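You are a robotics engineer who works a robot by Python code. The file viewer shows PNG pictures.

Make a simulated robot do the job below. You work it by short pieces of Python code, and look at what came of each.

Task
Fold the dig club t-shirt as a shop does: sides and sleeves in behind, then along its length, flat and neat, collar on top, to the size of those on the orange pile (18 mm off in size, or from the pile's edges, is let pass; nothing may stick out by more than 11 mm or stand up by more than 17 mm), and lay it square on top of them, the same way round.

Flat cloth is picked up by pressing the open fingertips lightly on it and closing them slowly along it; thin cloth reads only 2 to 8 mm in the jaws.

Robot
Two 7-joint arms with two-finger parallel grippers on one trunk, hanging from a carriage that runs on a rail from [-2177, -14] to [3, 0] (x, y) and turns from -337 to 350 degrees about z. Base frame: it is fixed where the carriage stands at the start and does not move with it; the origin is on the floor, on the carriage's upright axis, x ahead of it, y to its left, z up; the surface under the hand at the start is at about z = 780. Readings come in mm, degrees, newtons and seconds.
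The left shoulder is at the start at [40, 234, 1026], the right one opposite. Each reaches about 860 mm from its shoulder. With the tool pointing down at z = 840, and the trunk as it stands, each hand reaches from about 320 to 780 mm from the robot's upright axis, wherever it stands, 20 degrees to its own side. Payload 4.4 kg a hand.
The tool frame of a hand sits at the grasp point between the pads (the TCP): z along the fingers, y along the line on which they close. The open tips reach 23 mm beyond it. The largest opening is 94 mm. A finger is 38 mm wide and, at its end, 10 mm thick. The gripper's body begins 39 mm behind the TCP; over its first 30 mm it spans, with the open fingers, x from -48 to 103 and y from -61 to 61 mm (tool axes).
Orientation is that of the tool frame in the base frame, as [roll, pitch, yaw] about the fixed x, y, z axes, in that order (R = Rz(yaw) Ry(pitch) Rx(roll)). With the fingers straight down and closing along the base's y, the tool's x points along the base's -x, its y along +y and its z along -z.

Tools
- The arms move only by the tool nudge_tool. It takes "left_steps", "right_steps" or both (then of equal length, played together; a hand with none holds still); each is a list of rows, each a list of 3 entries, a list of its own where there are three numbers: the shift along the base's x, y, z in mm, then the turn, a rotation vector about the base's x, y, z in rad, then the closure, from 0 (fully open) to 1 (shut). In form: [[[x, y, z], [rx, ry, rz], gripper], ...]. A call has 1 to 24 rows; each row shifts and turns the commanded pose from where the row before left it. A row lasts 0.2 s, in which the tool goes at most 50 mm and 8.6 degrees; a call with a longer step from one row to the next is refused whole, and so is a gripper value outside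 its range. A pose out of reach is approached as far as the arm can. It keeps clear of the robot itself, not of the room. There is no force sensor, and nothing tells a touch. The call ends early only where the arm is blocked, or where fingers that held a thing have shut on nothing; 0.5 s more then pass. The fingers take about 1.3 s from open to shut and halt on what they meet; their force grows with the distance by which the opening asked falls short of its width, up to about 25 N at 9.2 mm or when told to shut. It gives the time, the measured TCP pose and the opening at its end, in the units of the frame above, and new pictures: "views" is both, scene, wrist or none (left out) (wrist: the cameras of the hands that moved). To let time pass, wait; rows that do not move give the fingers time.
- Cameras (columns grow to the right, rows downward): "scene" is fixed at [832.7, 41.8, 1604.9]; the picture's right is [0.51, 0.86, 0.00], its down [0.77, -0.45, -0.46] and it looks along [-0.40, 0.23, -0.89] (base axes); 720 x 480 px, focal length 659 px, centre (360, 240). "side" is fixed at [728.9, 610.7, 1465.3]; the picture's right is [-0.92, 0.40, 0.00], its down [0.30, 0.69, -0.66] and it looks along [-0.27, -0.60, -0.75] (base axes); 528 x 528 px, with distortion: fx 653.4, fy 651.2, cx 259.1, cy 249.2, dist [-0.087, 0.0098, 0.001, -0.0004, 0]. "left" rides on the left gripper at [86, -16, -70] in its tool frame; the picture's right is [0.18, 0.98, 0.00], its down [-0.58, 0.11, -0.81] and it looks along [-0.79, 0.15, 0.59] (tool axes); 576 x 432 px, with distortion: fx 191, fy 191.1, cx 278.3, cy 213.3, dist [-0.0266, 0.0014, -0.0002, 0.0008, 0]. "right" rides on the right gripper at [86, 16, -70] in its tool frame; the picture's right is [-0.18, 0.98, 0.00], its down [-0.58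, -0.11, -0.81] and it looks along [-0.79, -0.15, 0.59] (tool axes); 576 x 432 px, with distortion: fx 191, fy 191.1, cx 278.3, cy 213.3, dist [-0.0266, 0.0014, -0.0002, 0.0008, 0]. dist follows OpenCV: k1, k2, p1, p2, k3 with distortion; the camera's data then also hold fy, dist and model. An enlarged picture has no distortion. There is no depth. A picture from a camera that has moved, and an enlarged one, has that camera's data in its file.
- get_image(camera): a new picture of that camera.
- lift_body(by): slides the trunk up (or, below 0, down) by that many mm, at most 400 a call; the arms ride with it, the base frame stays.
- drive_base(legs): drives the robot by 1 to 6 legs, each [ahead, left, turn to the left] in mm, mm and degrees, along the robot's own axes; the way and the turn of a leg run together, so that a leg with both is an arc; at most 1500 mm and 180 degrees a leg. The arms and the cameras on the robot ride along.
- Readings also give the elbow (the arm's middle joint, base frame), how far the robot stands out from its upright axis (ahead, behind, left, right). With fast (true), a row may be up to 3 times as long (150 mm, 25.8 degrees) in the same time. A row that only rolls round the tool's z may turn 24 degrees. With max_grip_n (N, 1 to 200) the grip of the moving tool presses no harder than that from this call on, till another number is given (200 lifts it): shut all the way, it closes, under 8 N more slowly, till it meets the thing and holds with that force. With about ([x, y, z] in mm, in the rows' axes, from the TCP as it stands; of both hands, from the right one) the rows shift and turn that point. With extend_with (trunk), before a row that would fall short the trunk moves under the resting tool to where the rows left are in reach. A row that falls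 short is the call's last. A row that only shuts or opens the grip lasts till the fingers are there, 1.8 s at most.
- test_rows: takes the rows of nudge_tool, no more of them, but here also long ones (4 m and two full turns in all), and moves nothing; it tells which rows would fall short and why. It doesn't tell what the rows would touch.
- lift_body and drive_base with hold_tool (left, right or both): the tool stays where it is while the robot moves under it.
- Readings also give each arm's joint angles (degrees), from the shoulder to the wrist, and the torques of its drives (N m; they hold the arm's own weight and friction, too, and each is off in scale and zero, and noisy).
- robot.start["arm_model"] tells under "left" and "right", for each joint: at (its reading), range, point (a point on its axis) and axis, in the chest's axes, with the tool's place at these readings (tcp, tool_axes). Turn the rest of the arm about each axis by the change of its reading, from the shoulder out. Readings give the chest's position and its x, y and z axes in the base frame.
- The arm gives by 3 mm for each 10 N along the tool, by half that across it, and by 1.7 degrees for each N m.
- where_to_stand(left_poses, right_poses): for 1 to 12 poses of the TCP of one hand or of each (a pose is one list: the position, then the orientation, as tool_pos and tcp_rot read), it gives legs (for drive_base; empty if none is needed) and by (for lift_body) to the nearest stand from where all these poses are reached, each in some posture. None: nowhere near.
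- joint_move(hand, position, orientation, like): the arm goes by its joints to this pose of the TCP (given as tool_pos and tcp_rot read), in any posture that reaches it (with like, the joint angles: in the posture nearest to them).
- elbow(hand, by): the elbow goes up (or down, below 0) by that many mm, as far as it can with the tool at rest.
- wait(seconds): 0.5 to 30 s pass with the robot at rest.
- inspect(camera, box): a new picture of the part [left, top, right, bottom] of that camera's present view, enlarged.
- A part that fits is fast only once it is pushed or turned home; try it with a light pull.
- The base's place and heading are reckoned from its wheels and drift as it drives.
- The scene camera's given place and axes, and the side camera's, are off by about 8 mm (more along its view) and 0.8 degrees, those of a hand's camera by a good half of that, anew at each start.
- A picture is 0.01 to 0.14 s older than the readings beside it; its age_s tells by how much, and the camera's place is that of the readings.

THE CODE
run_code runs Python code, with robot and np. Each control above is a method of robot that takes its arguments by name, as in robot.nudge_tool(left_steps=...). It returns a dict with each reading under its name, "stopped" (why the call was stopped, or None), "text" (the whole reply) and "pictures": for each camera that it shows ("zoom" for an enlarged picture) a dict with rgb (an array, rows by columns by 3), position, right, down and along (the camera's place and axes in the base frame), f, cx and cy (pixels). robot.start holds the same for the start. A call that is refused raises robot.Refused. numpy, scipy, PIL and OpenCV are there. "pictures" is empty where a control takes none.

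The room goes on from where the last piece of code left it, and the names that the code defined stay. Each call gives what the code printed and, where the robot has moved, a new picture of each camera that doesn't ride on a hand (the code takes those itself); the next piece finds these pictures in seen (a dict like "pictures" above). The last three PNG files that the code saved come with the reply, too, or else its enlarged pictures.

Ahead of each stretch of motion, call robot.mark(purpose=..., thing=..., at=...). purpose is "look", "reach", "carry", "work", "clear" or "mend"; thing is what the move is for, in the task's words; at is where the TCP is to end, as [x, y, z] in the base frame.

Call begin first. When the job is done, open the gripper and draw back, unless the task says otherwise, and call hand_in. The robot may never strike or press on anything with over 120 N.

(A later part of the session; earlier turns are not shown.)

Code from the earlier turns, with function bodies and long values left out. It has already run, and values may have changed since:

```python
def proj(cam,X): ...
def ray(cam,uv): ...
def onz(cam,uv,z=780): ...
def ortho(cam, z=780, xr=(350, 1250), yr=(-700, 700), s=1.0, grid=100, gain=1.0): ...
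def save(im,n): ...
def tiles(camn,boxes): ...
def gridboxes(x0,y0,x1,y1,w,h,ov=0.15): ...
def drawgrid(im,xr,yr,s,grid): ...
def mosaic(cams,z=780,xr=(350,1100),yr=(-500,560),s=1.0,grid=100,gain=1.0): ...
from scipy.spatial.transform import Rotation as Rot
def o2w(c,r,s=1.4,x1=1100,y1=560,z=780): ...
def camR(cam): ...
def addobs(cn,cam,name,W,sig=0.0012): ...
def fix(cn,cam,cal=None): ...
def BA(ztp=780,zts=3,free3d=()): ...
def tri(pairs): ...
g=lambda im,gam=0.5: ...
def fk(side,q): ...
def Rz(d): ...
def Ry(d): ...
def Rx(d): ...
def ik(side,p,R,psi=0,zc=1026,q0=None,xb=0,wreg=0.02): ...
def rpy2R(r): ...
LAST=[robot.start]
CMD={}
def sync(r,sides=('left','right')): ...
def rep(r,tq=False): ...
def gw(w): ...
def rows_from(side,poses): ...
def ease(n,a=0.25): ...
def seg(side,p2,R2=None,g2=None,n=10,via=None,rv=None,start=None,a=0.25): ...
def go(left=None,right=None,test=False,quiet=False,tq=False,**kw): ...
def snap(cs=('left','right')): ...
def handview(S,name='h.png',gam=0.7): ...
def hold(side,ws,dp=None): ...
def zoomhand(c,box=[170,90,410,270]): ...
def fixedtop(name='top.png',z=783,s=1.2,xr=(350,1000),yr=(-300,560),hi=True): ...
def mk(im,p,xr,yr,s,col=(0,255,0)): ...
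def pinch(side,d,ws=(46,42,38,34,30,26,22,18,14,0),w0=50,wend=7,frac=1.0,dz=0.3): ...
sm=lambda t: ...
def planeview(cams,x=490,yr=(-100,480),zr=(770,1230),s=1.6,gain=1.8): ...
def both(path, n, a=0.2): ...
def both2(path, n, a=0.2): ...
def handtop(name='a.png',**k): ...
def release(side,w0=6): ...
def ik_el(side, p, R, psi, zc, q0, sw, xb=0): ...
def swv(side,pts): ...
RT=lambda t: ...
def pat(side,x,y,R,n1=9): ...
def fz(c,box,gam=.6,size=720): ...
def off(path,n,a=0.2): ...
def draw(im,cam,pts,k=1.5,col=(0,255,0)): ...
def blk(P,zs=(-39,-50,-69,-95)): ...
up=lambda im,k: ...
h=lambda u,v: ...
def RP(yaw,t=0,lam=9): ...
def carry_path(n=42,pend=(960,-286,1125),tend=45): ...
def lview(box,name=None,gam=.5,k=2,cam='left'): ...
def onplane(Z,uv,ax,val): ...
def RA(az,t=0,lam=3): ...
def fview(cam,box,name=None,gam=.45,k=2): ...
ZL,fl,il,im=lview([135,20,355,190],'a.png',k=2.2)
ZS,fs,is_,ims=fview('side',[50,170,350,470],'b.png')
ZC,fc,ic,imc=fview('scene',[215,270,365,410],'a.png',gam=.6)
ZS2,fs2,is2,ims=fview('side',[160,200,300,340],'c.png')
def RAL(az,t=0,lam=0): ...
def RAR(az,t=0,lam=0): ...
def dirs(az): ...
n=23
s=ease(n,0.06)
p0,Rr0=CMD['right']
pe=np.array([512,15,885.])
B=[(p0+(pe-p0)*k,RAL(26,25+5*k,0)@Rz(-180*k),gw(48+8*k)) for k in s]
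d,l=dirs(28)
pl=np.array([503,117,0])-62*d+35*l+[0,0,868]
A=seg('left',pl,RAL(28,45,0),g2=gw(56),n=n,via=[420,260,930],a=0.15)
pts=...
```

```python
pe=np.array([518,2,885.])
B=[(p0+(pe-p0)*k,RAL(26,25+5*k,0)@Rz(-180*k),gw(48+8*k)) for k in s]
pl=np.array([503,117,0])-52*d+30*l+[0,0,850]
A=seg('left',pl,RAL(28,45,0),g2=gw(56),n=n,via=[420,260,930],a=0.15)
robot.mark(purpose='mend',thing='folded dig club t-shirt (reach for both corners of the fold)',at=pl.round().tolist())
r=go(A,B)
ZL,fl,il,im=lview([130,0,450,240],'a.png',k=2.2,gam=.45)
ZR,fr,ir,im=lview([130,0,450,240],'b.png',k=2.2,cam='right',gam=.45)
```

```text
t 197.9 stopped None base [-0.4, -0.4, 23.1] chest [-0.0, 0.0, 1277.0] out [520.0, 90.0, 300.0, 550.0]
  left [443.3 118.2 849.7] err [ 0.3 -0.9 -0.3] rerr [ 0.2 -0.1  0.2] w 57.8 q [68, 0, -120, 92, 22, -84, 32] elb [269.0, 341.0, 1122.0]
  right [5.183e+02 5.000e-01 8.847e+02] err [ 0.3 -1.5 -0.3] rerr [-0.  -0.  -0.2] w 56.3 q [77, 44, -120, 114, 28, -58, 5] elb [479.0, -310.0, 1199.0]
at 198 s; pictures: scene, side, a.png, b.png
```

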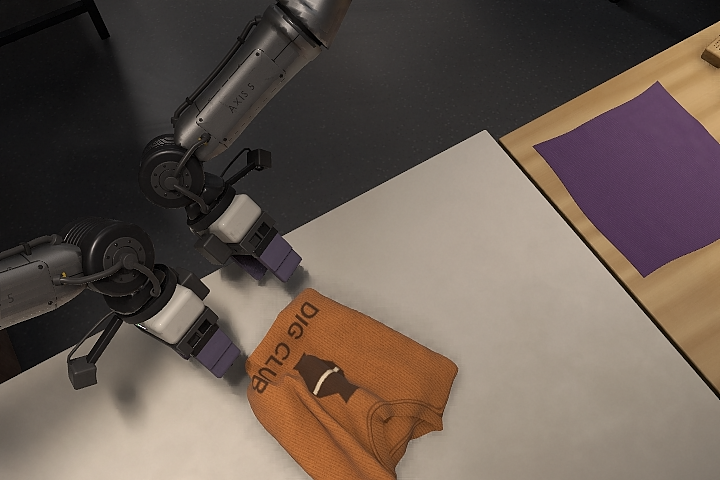

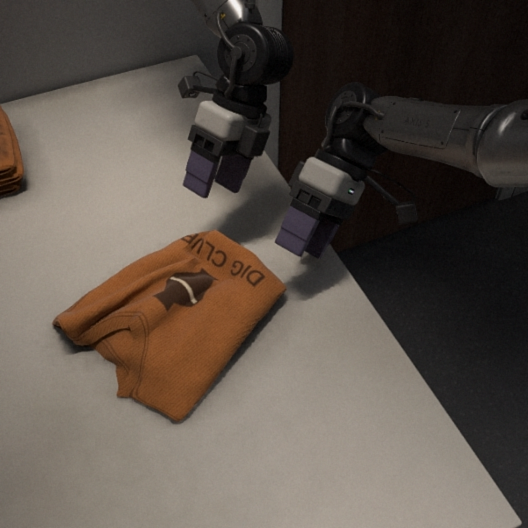

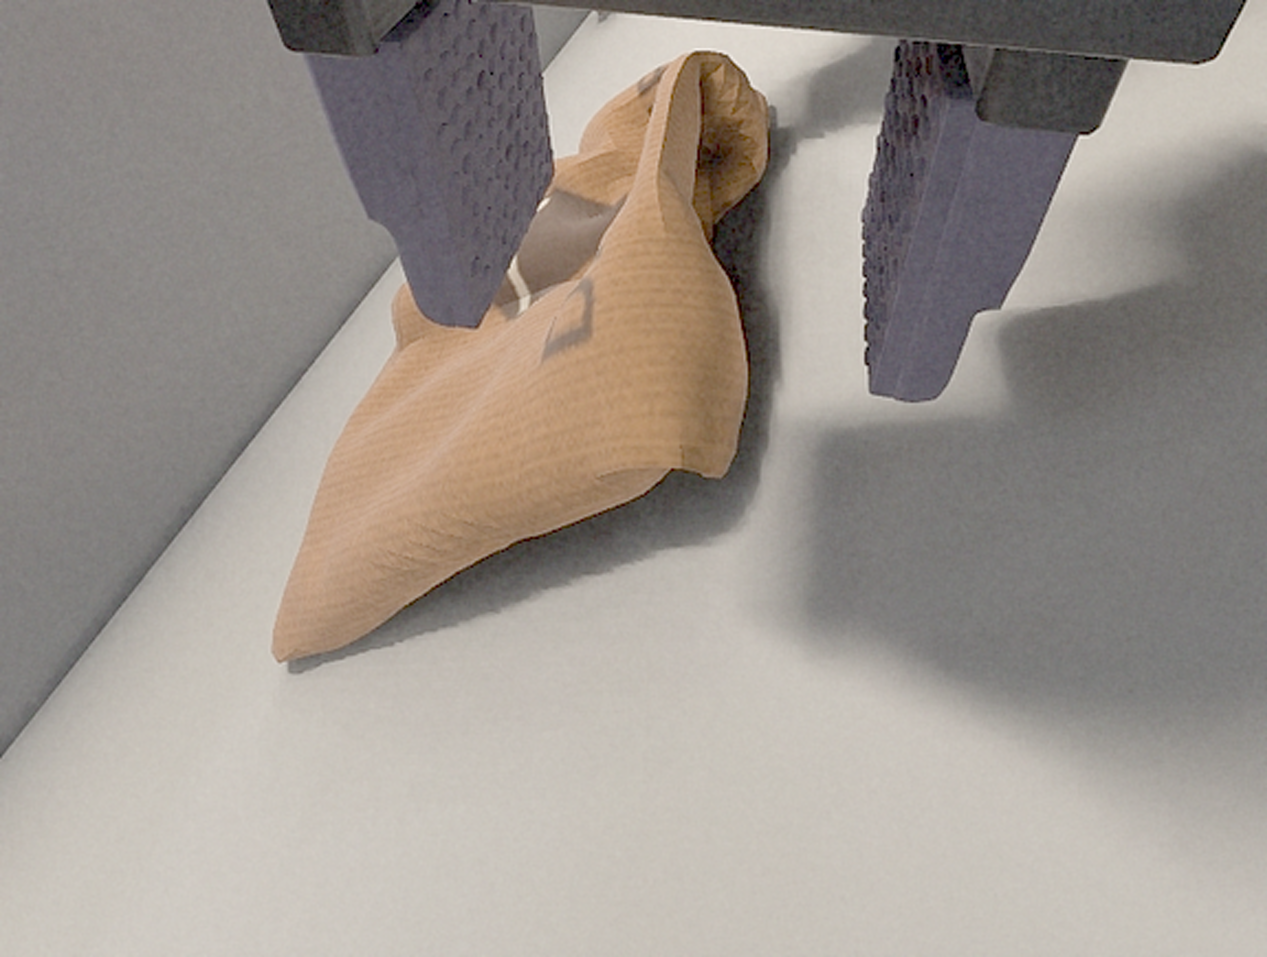

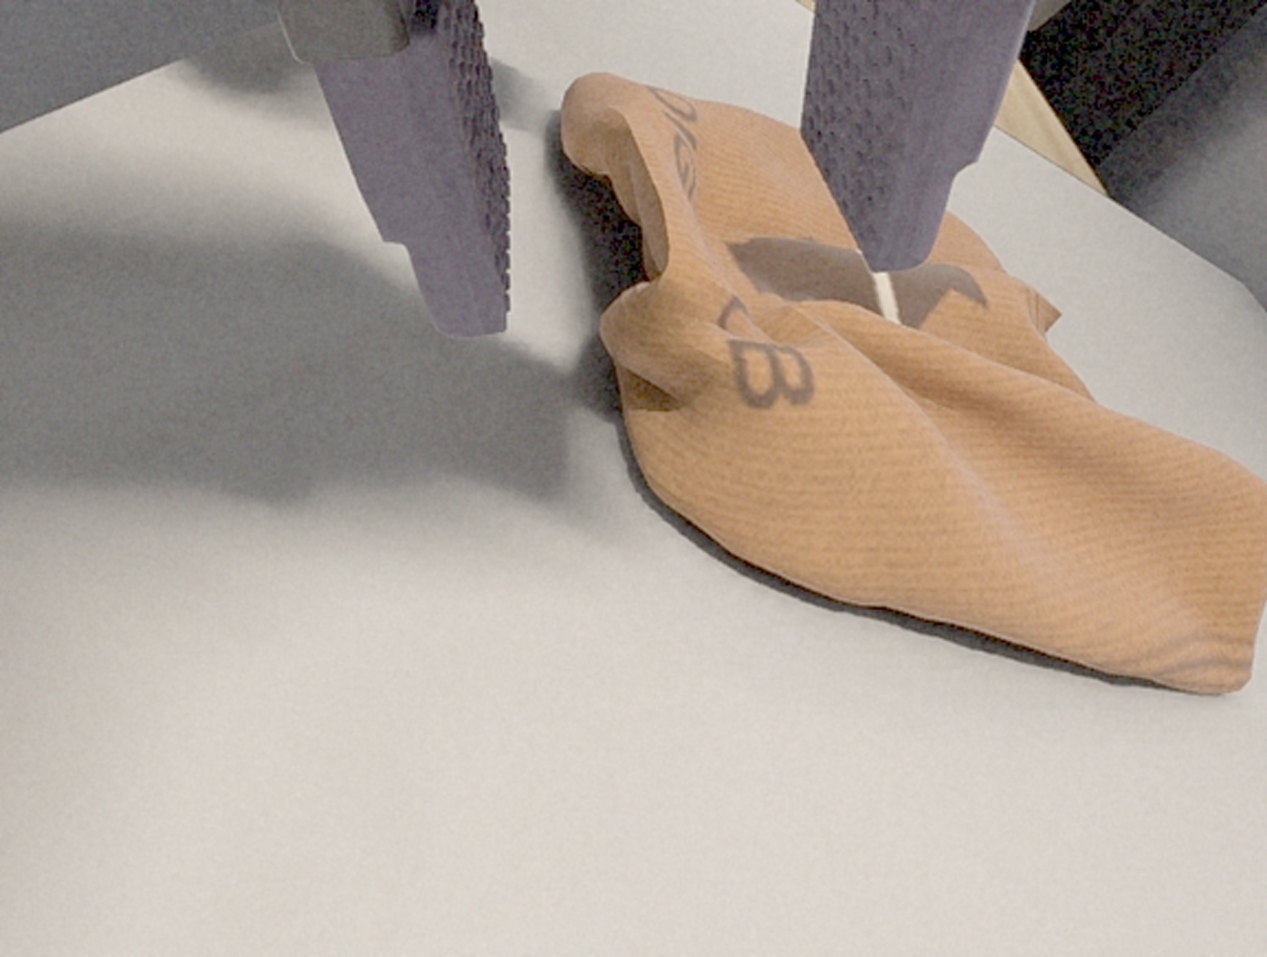

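```python
C=np.array([486.,149.,0]); d,l=dirs(27)
def PK(s,lat,z): return C+s*d-lat*l+np.array([0,0,z])
RLg=RAL(27,55,0)
A=seg('left',PK(-22,34,823.5),RLg,g2=gw(46),n=5)
A+=seg('left',PK(13,26,822),RLg,n=7,start=A[-1],via=PK(2,35,822))
for p,R,gg in A:
    w=94*(1-gg); print(p.round(),'low tip',(p+R@np.array([0,-w/2-10,23])).round(1),'body',(p+R@np.array([0,-61,-39])).round())
go(A,None,test=True)
```

```text
[448. 118. 846.] low tip [440.1 113.4 803.6] body [386.  85. 829.]
[458. 115. 840.] low tip [451.9 112.1 797.7] body [396.  83. 820.]
[467. 113. 834.] low tip [463.7 110.8 791.9] body [406.  81. 810.]
[477. 110. 827.] low tip [475.4 109.5 786.3] body [416.  79. 801.]
[482. 109. 824.] low tip [481.8 108.7 783.3] body [422.  78. 796.]
[485. 110. 823.] low tip [484.9 110.2 783.1] body [425.  80. 796.]
[492. 114. 823.] low tip [491.5 113.8 782.6] body [432.  83. 795.]
[497. 118. 823.] low tip [497.1 117.5 782.3] body [438.  87. 795.]
[502. 121. 822.] low tip [501.8 121.4 782. ] body [442.  91. 795.]
[506. 126. 822.] low tip [505.5 125.5 781.9] body [446.  95. 794.]
[508. 130. 822.] low tip [508.4 129.8 781.8] body [449.  99. 794.]
[509. 132. 822.] low tip [509.3 131.7 781.8] body [450. 101. 794.]
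max step [(np.float64(11.7), np.float64(2.5))]
every row is in reach
at 198 s; pictures: scene, side
```

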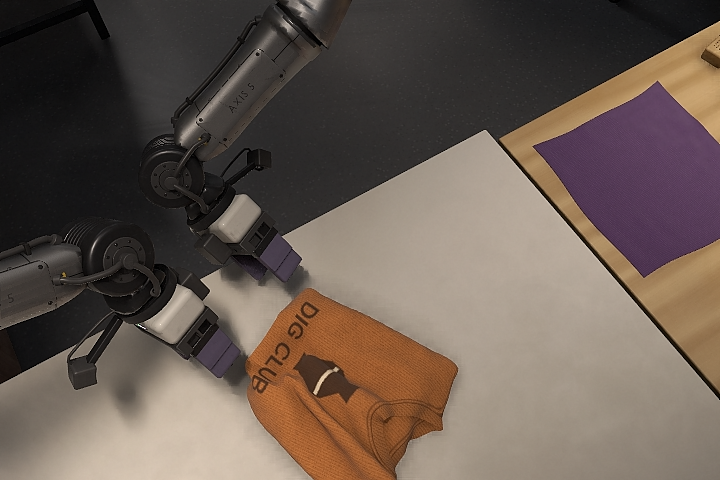

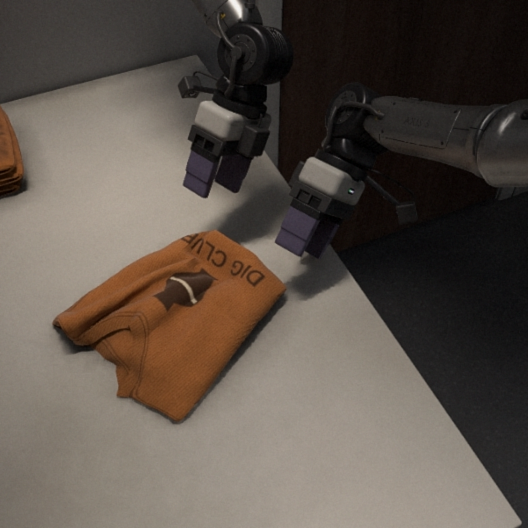

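```python
A=seg('left',PK(-20,34,826.8),RLg,g2=gw(54),n=5)
A+=seg('left',PK(15,26,825.3),RLg,n=7,start=A[-1],via=PK(4,35,825.3))
robot.mark(purpose='reach',thing='folded dig club t-shirt (left corner of the fold)',at=A[-1][0].round().tolist())
r=go(A,None)
ZL,fl,il,im=lview([130,0,450,240],'a.png',k=2.2,gam=.45)
ZR,fr,ir,im=lview([190,100,390,250],'b.png',k=2.2,cam='right',gam=.45)
```

```text
t 200.7 stopped None base [-0.4, -0.4, 23.1] chest [-0.0, 0.1, 1277.3] out [560.0, 90.0, 300.0, 550.0]
  left [511.4 132.3 825.4] err [ 0.2 -0.3  0.1] rerr [0.1 0.3 0.1] w 54.7 q [66, -5, -123, 74, 14, -76, 32] elb [272.0, 308.0, 1109.0]
  right [518.4   0.9 884.8] err [ 0.4 -1.1 -0.2] rerr [ 0.  -0.1 -0.1] w 56.3 q [77, 44, -119, 114, 28, -58, 5] elb [479.0, -310.0, 1199.0]
at 201 s; pictures: scene, side, a.png, b.png
```

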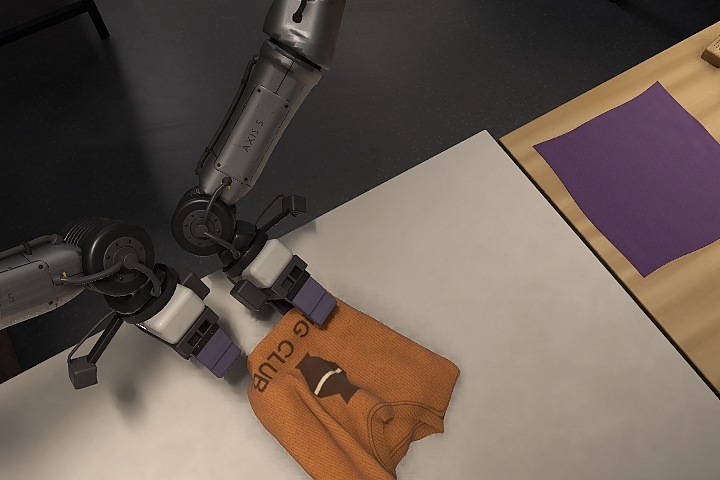

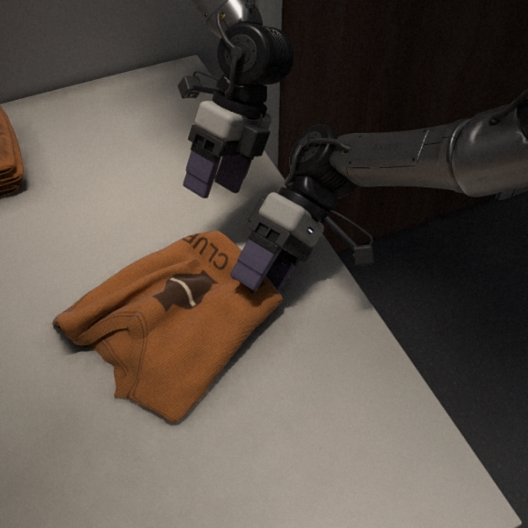

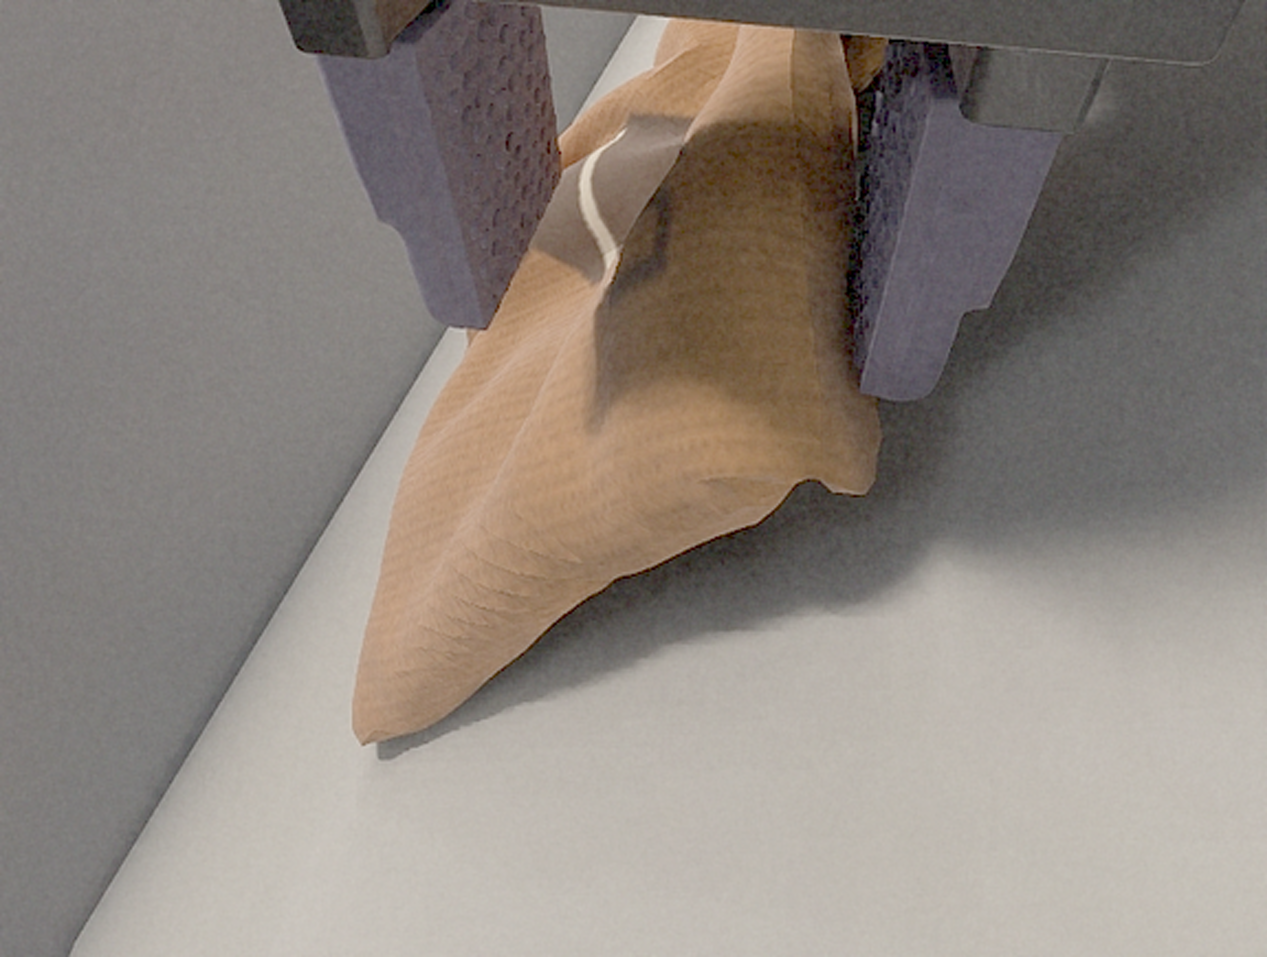

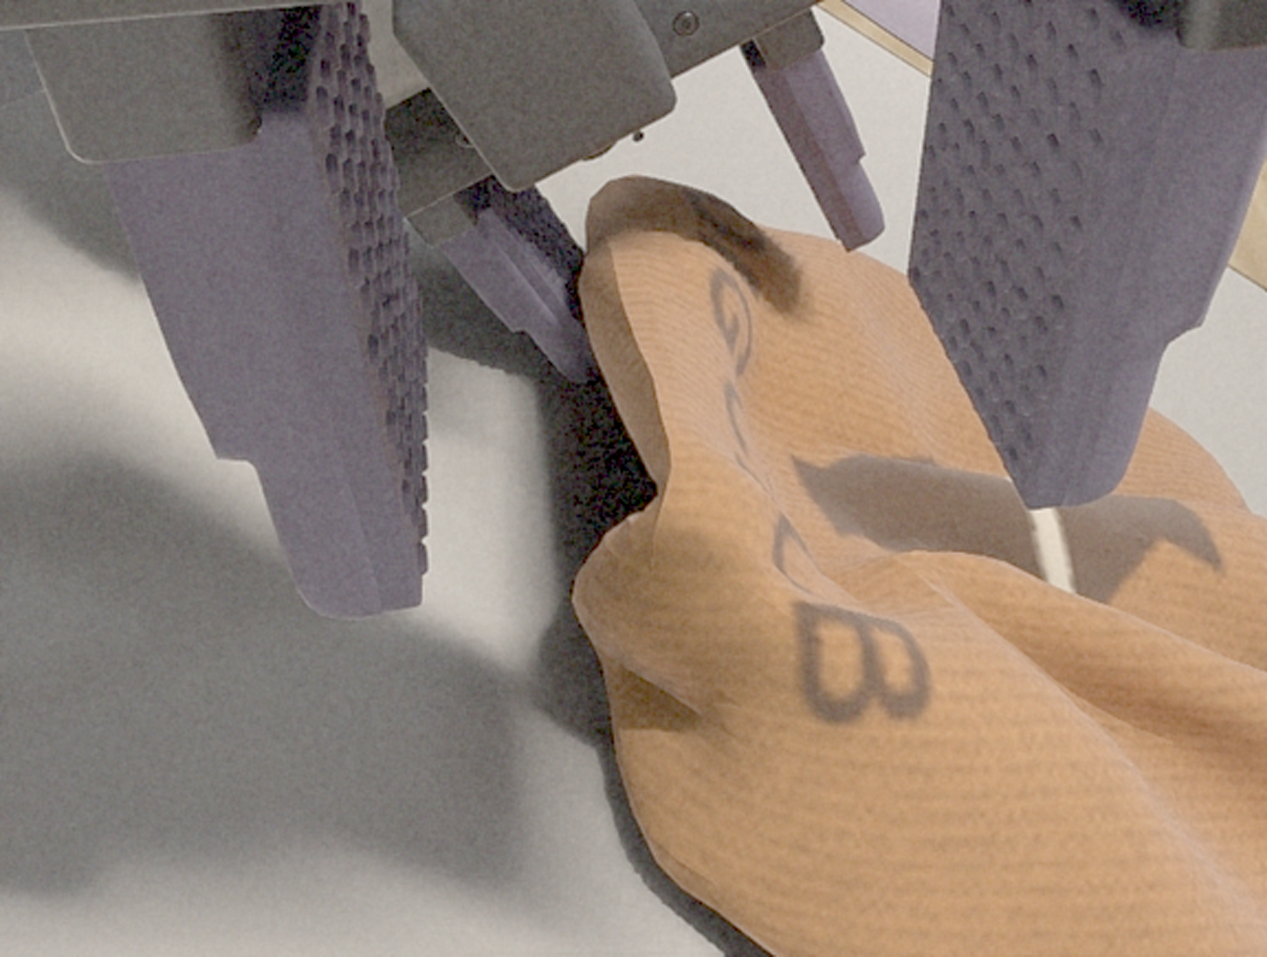

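```python
A=hold('left',[52,47,41,34,27,19,0],dp=7*d-9*l+np.array([0,0,-3]))
A+=[A[-1]]
r=go(A,None)
ZL,fl,il,im=lview([130,0,450,240],'a.png',k=2.2,gam=.45)
ZR,fr,ir,im=lview([190,100,390,250],'b.png',k=2.2,cam='right',gam=.45)
```

```text
t 202.8 stopped None base [-0.4, -0.4, 23.1] chest [-0.1, -0.0, 1277.3] out [560.0, 90.0, 300.0, 550.0]
  left [521.5 127.3 822. ] err [ 0.  -0.5 -0.3] rerr [-0.3 -0.1  0.2] w 8.2 q [65, -6, -122, 71, 14, -74, 31] elb [272.0, 298.0, 1105.0]
  right [5.183e+02 8.000e-01 8.848e+02] err [ 0.3 -1.2 -0.2] rerr [ 0.  -0.1 -0.1] w 56.3 q [77, 44, -119, 114, 28, -58, 5] elb [479.0, -310.0, 1199.0]
at 203 s; pictures: scene, side, a.png, b.png
```

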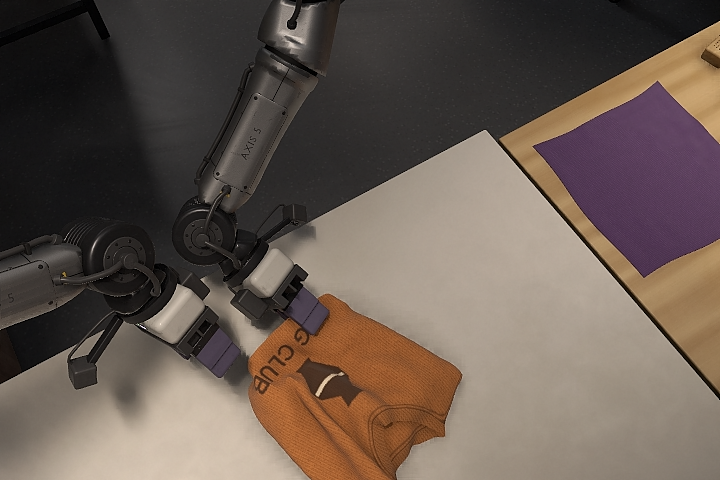

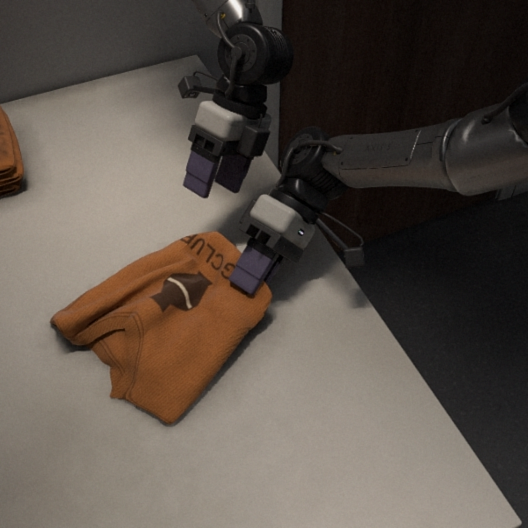

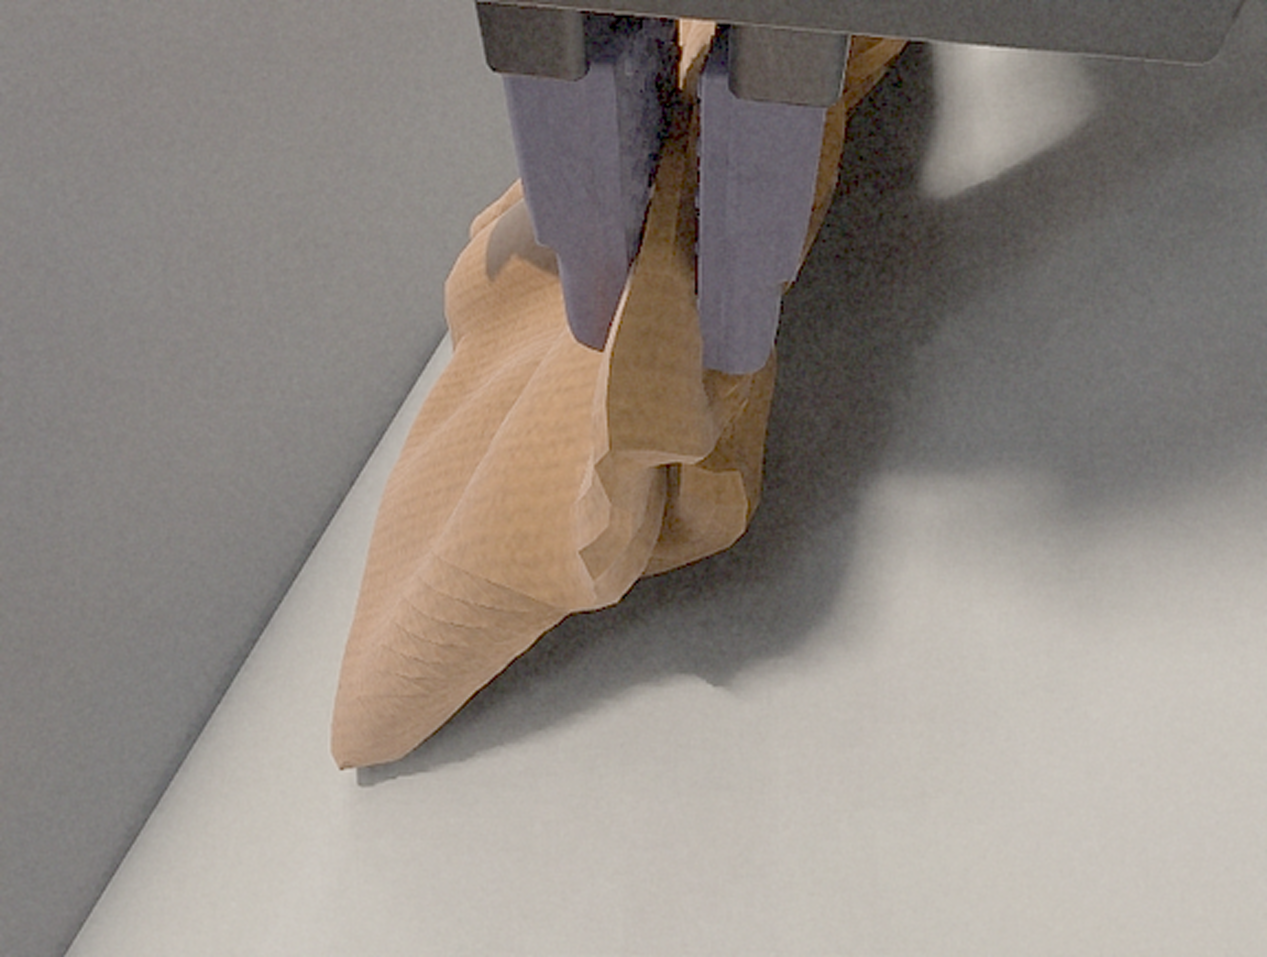

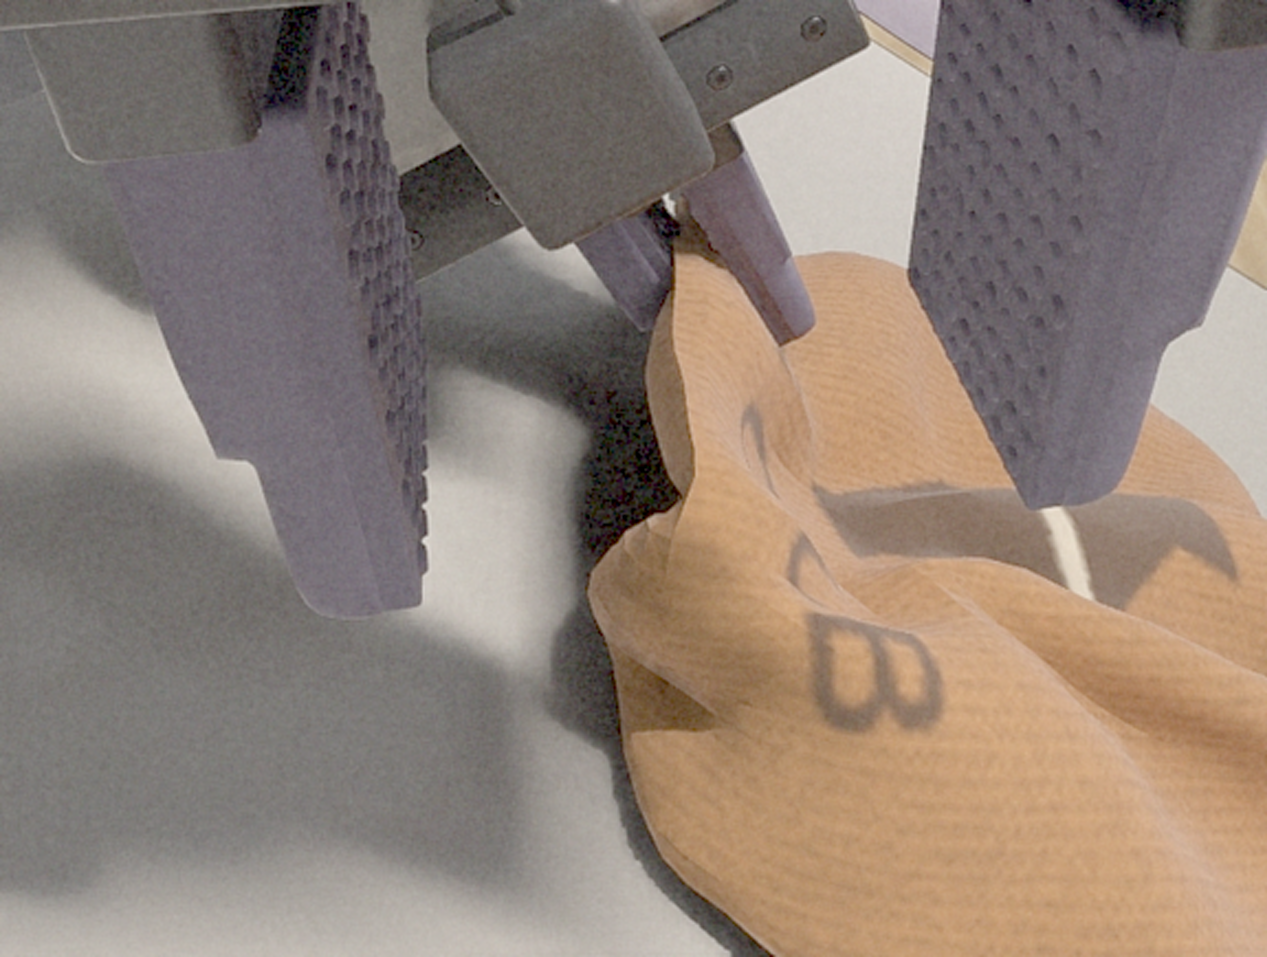

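```python
robot.mark(purpose='mend',thing='folded dig club t-shirt (unroll its right side)',at=[497,240,845])
A=seg('left',[497,240,845],RAL(10,50,0),n=12,via=[503,170,838])
r=go(A,None)
ZR,fr,ir,im=lview([150,40,430,250],'b.png',k=2.2,cam='right',gam=.45)
ZC,fc,ic,imc=fview('scene',[250,220,580,460],'c.png',gam=.6)
ZS,fs,is_,ims=fview('side',[60,200,360,500],'a.png')
```

```text
t 205.7 stopped None base [-0.4, -0.3, 23.1] chest [0.1, -0.1, 1276.8] out [580.0, 90.0, 380.0, 550.0]
  left [497.1 239.7 844.9] err [ 0.1 -0.3 -0.1] rerr [ 0.  -0.2  0.2] w 8.0 q [74, 15, -125, 90, 7, -56, 23] elb [238.0, 432.0, 1155.0]
  right [5.186e+02 6.000e-01 8.848e+02] err [ 0.6 -1.4 -0.2] rerr [ 0.  -0.1 -0.1] w 56.3 q [77, 44, -119, 114, 28, -58, 5] elb [479.0, -310.0, 1199.0]
at 206 s; pictures: scene, side, b.png, c.png, a.png
```

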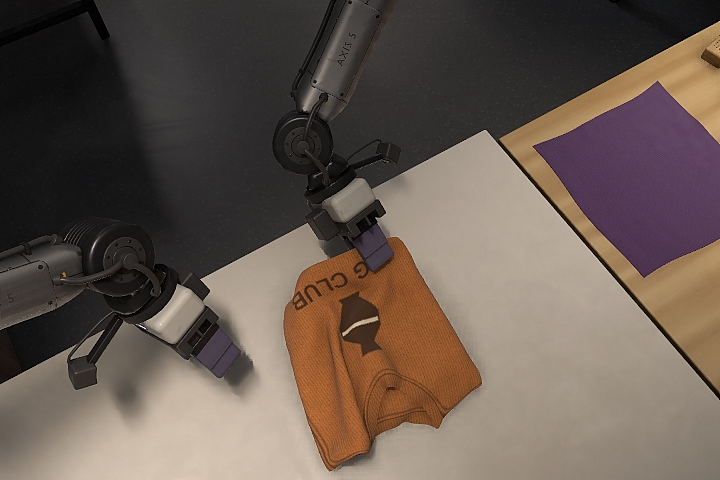

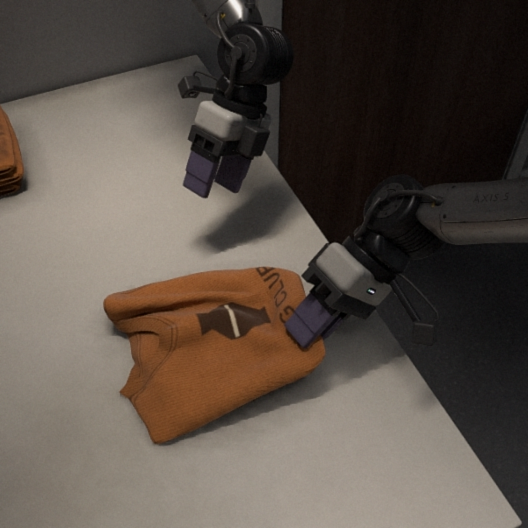

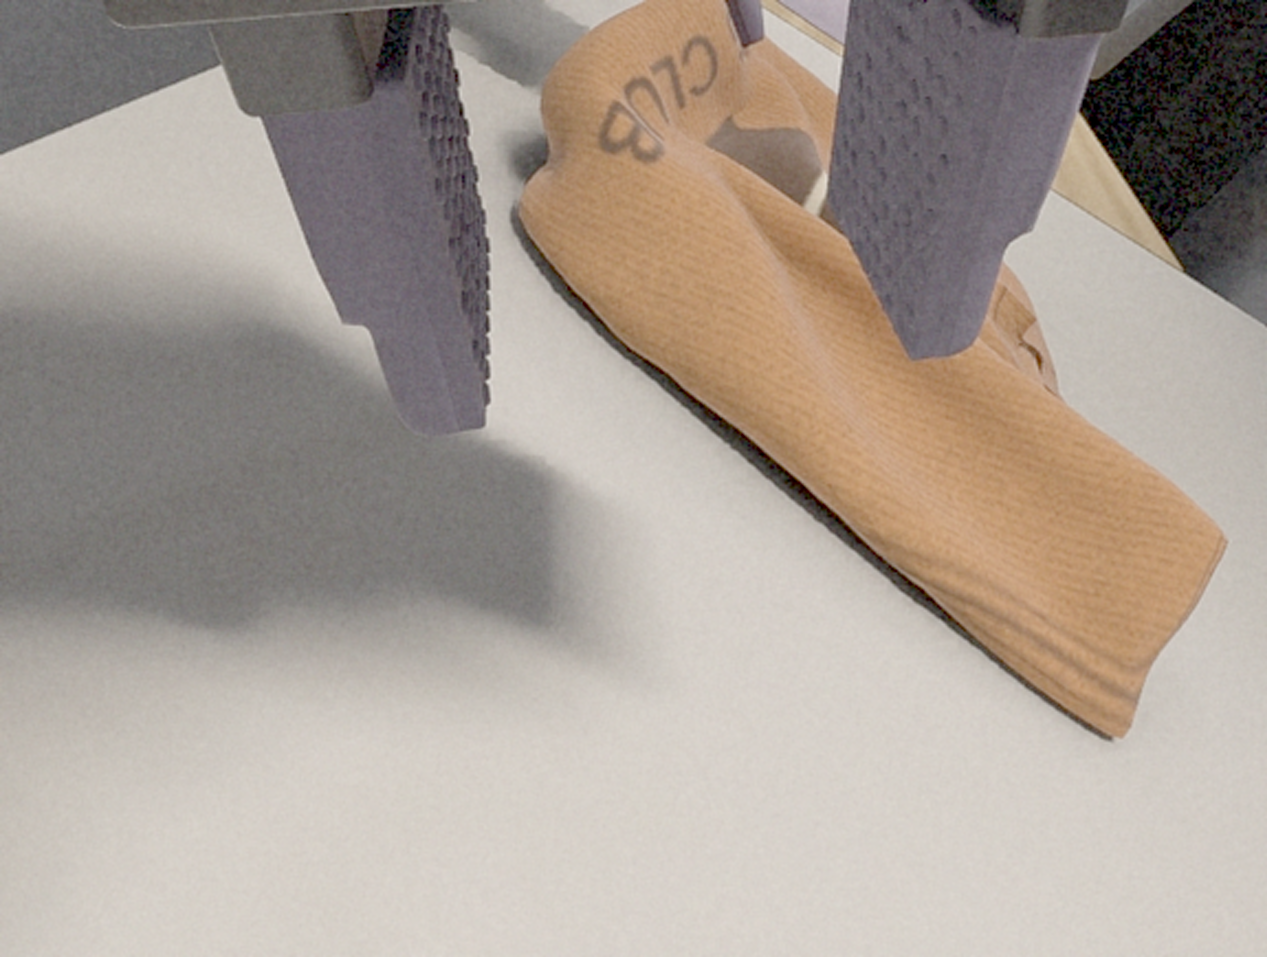

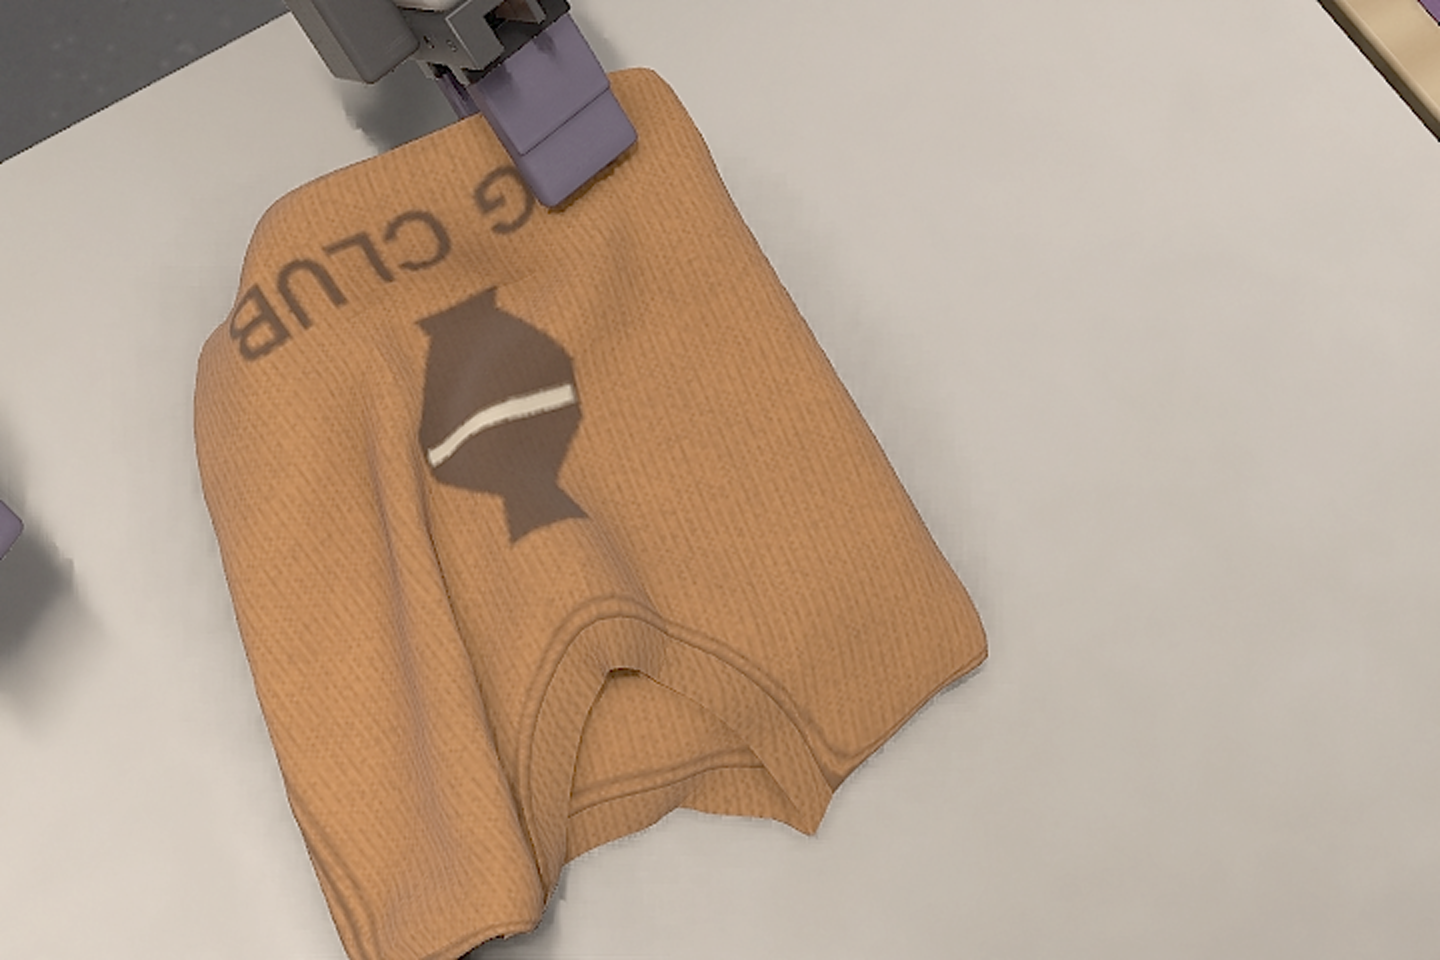

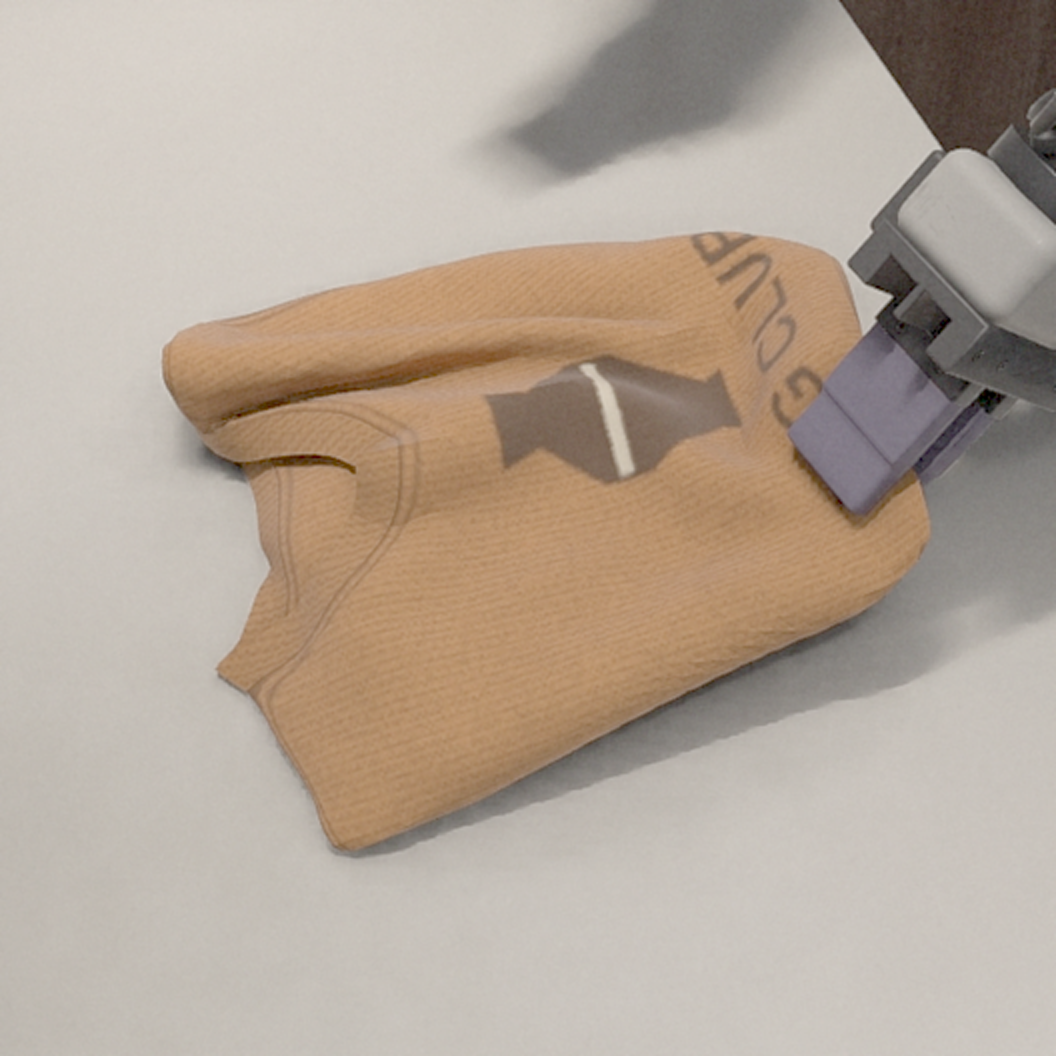

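```python
robot.mark(purpose='mend',thing='folded dig club t-shirt (lift the fold to free its right corner)',at=[525,240,915])
A=seg('left',[525,240,915],RAL(6,32,12),n=10)
B=seg('right',[480,55,905],RAR(8,32,-5),n=10)
go(A,B,test=True)
r=go(A,B)
ZR,fr,ir,im=lview([130,40,430,265],'b.png',k=2.2,cam='right',gam=.45)
ZL,fl,il,im=lview([130,0,450,240],'c.png',k=2.2,gam=.45)
ZC,fc,ic,imc=fview('scene',[250,220,580,460],None,gam=.6,k=1.5)
ZS,fs,is_,ims=fview('side',[60,160,360,460],None,k=720/528)
save(np.hstack([imc,ims]),'a.png')
```

```text
max step [(np.float64(9.2), np.float64(2.8)), (np.float64(8.3), np.float64(2.0))]
every row is in reach
t 208.4 stopped None base [-0.4, -0.4, 23.1] chest [-0.1, -0.0, 1277.9] out [610.0, 90.0, 390.0, 500.0]
  left [525.9 239.8 915.2] err [ 0.9 -0.2  0.2] rerr [-0.1 -0.1 -0.3] w 8.0 q [88, 16, -126, 89, 49, -30, -6] elb [250.0, 448.0, 1245.0]
  right [479.8  54.  904.7] err [-0.2 -1.  -0.3] rerr [-0.3  0.1  0.3] w 56.3 q [73, 35, -112, 116, 28, -75, 23] elb [485.1, -258.0, 1173.0]
at 209 s; pictures: scene, side, b.png, c.png, a.png
```

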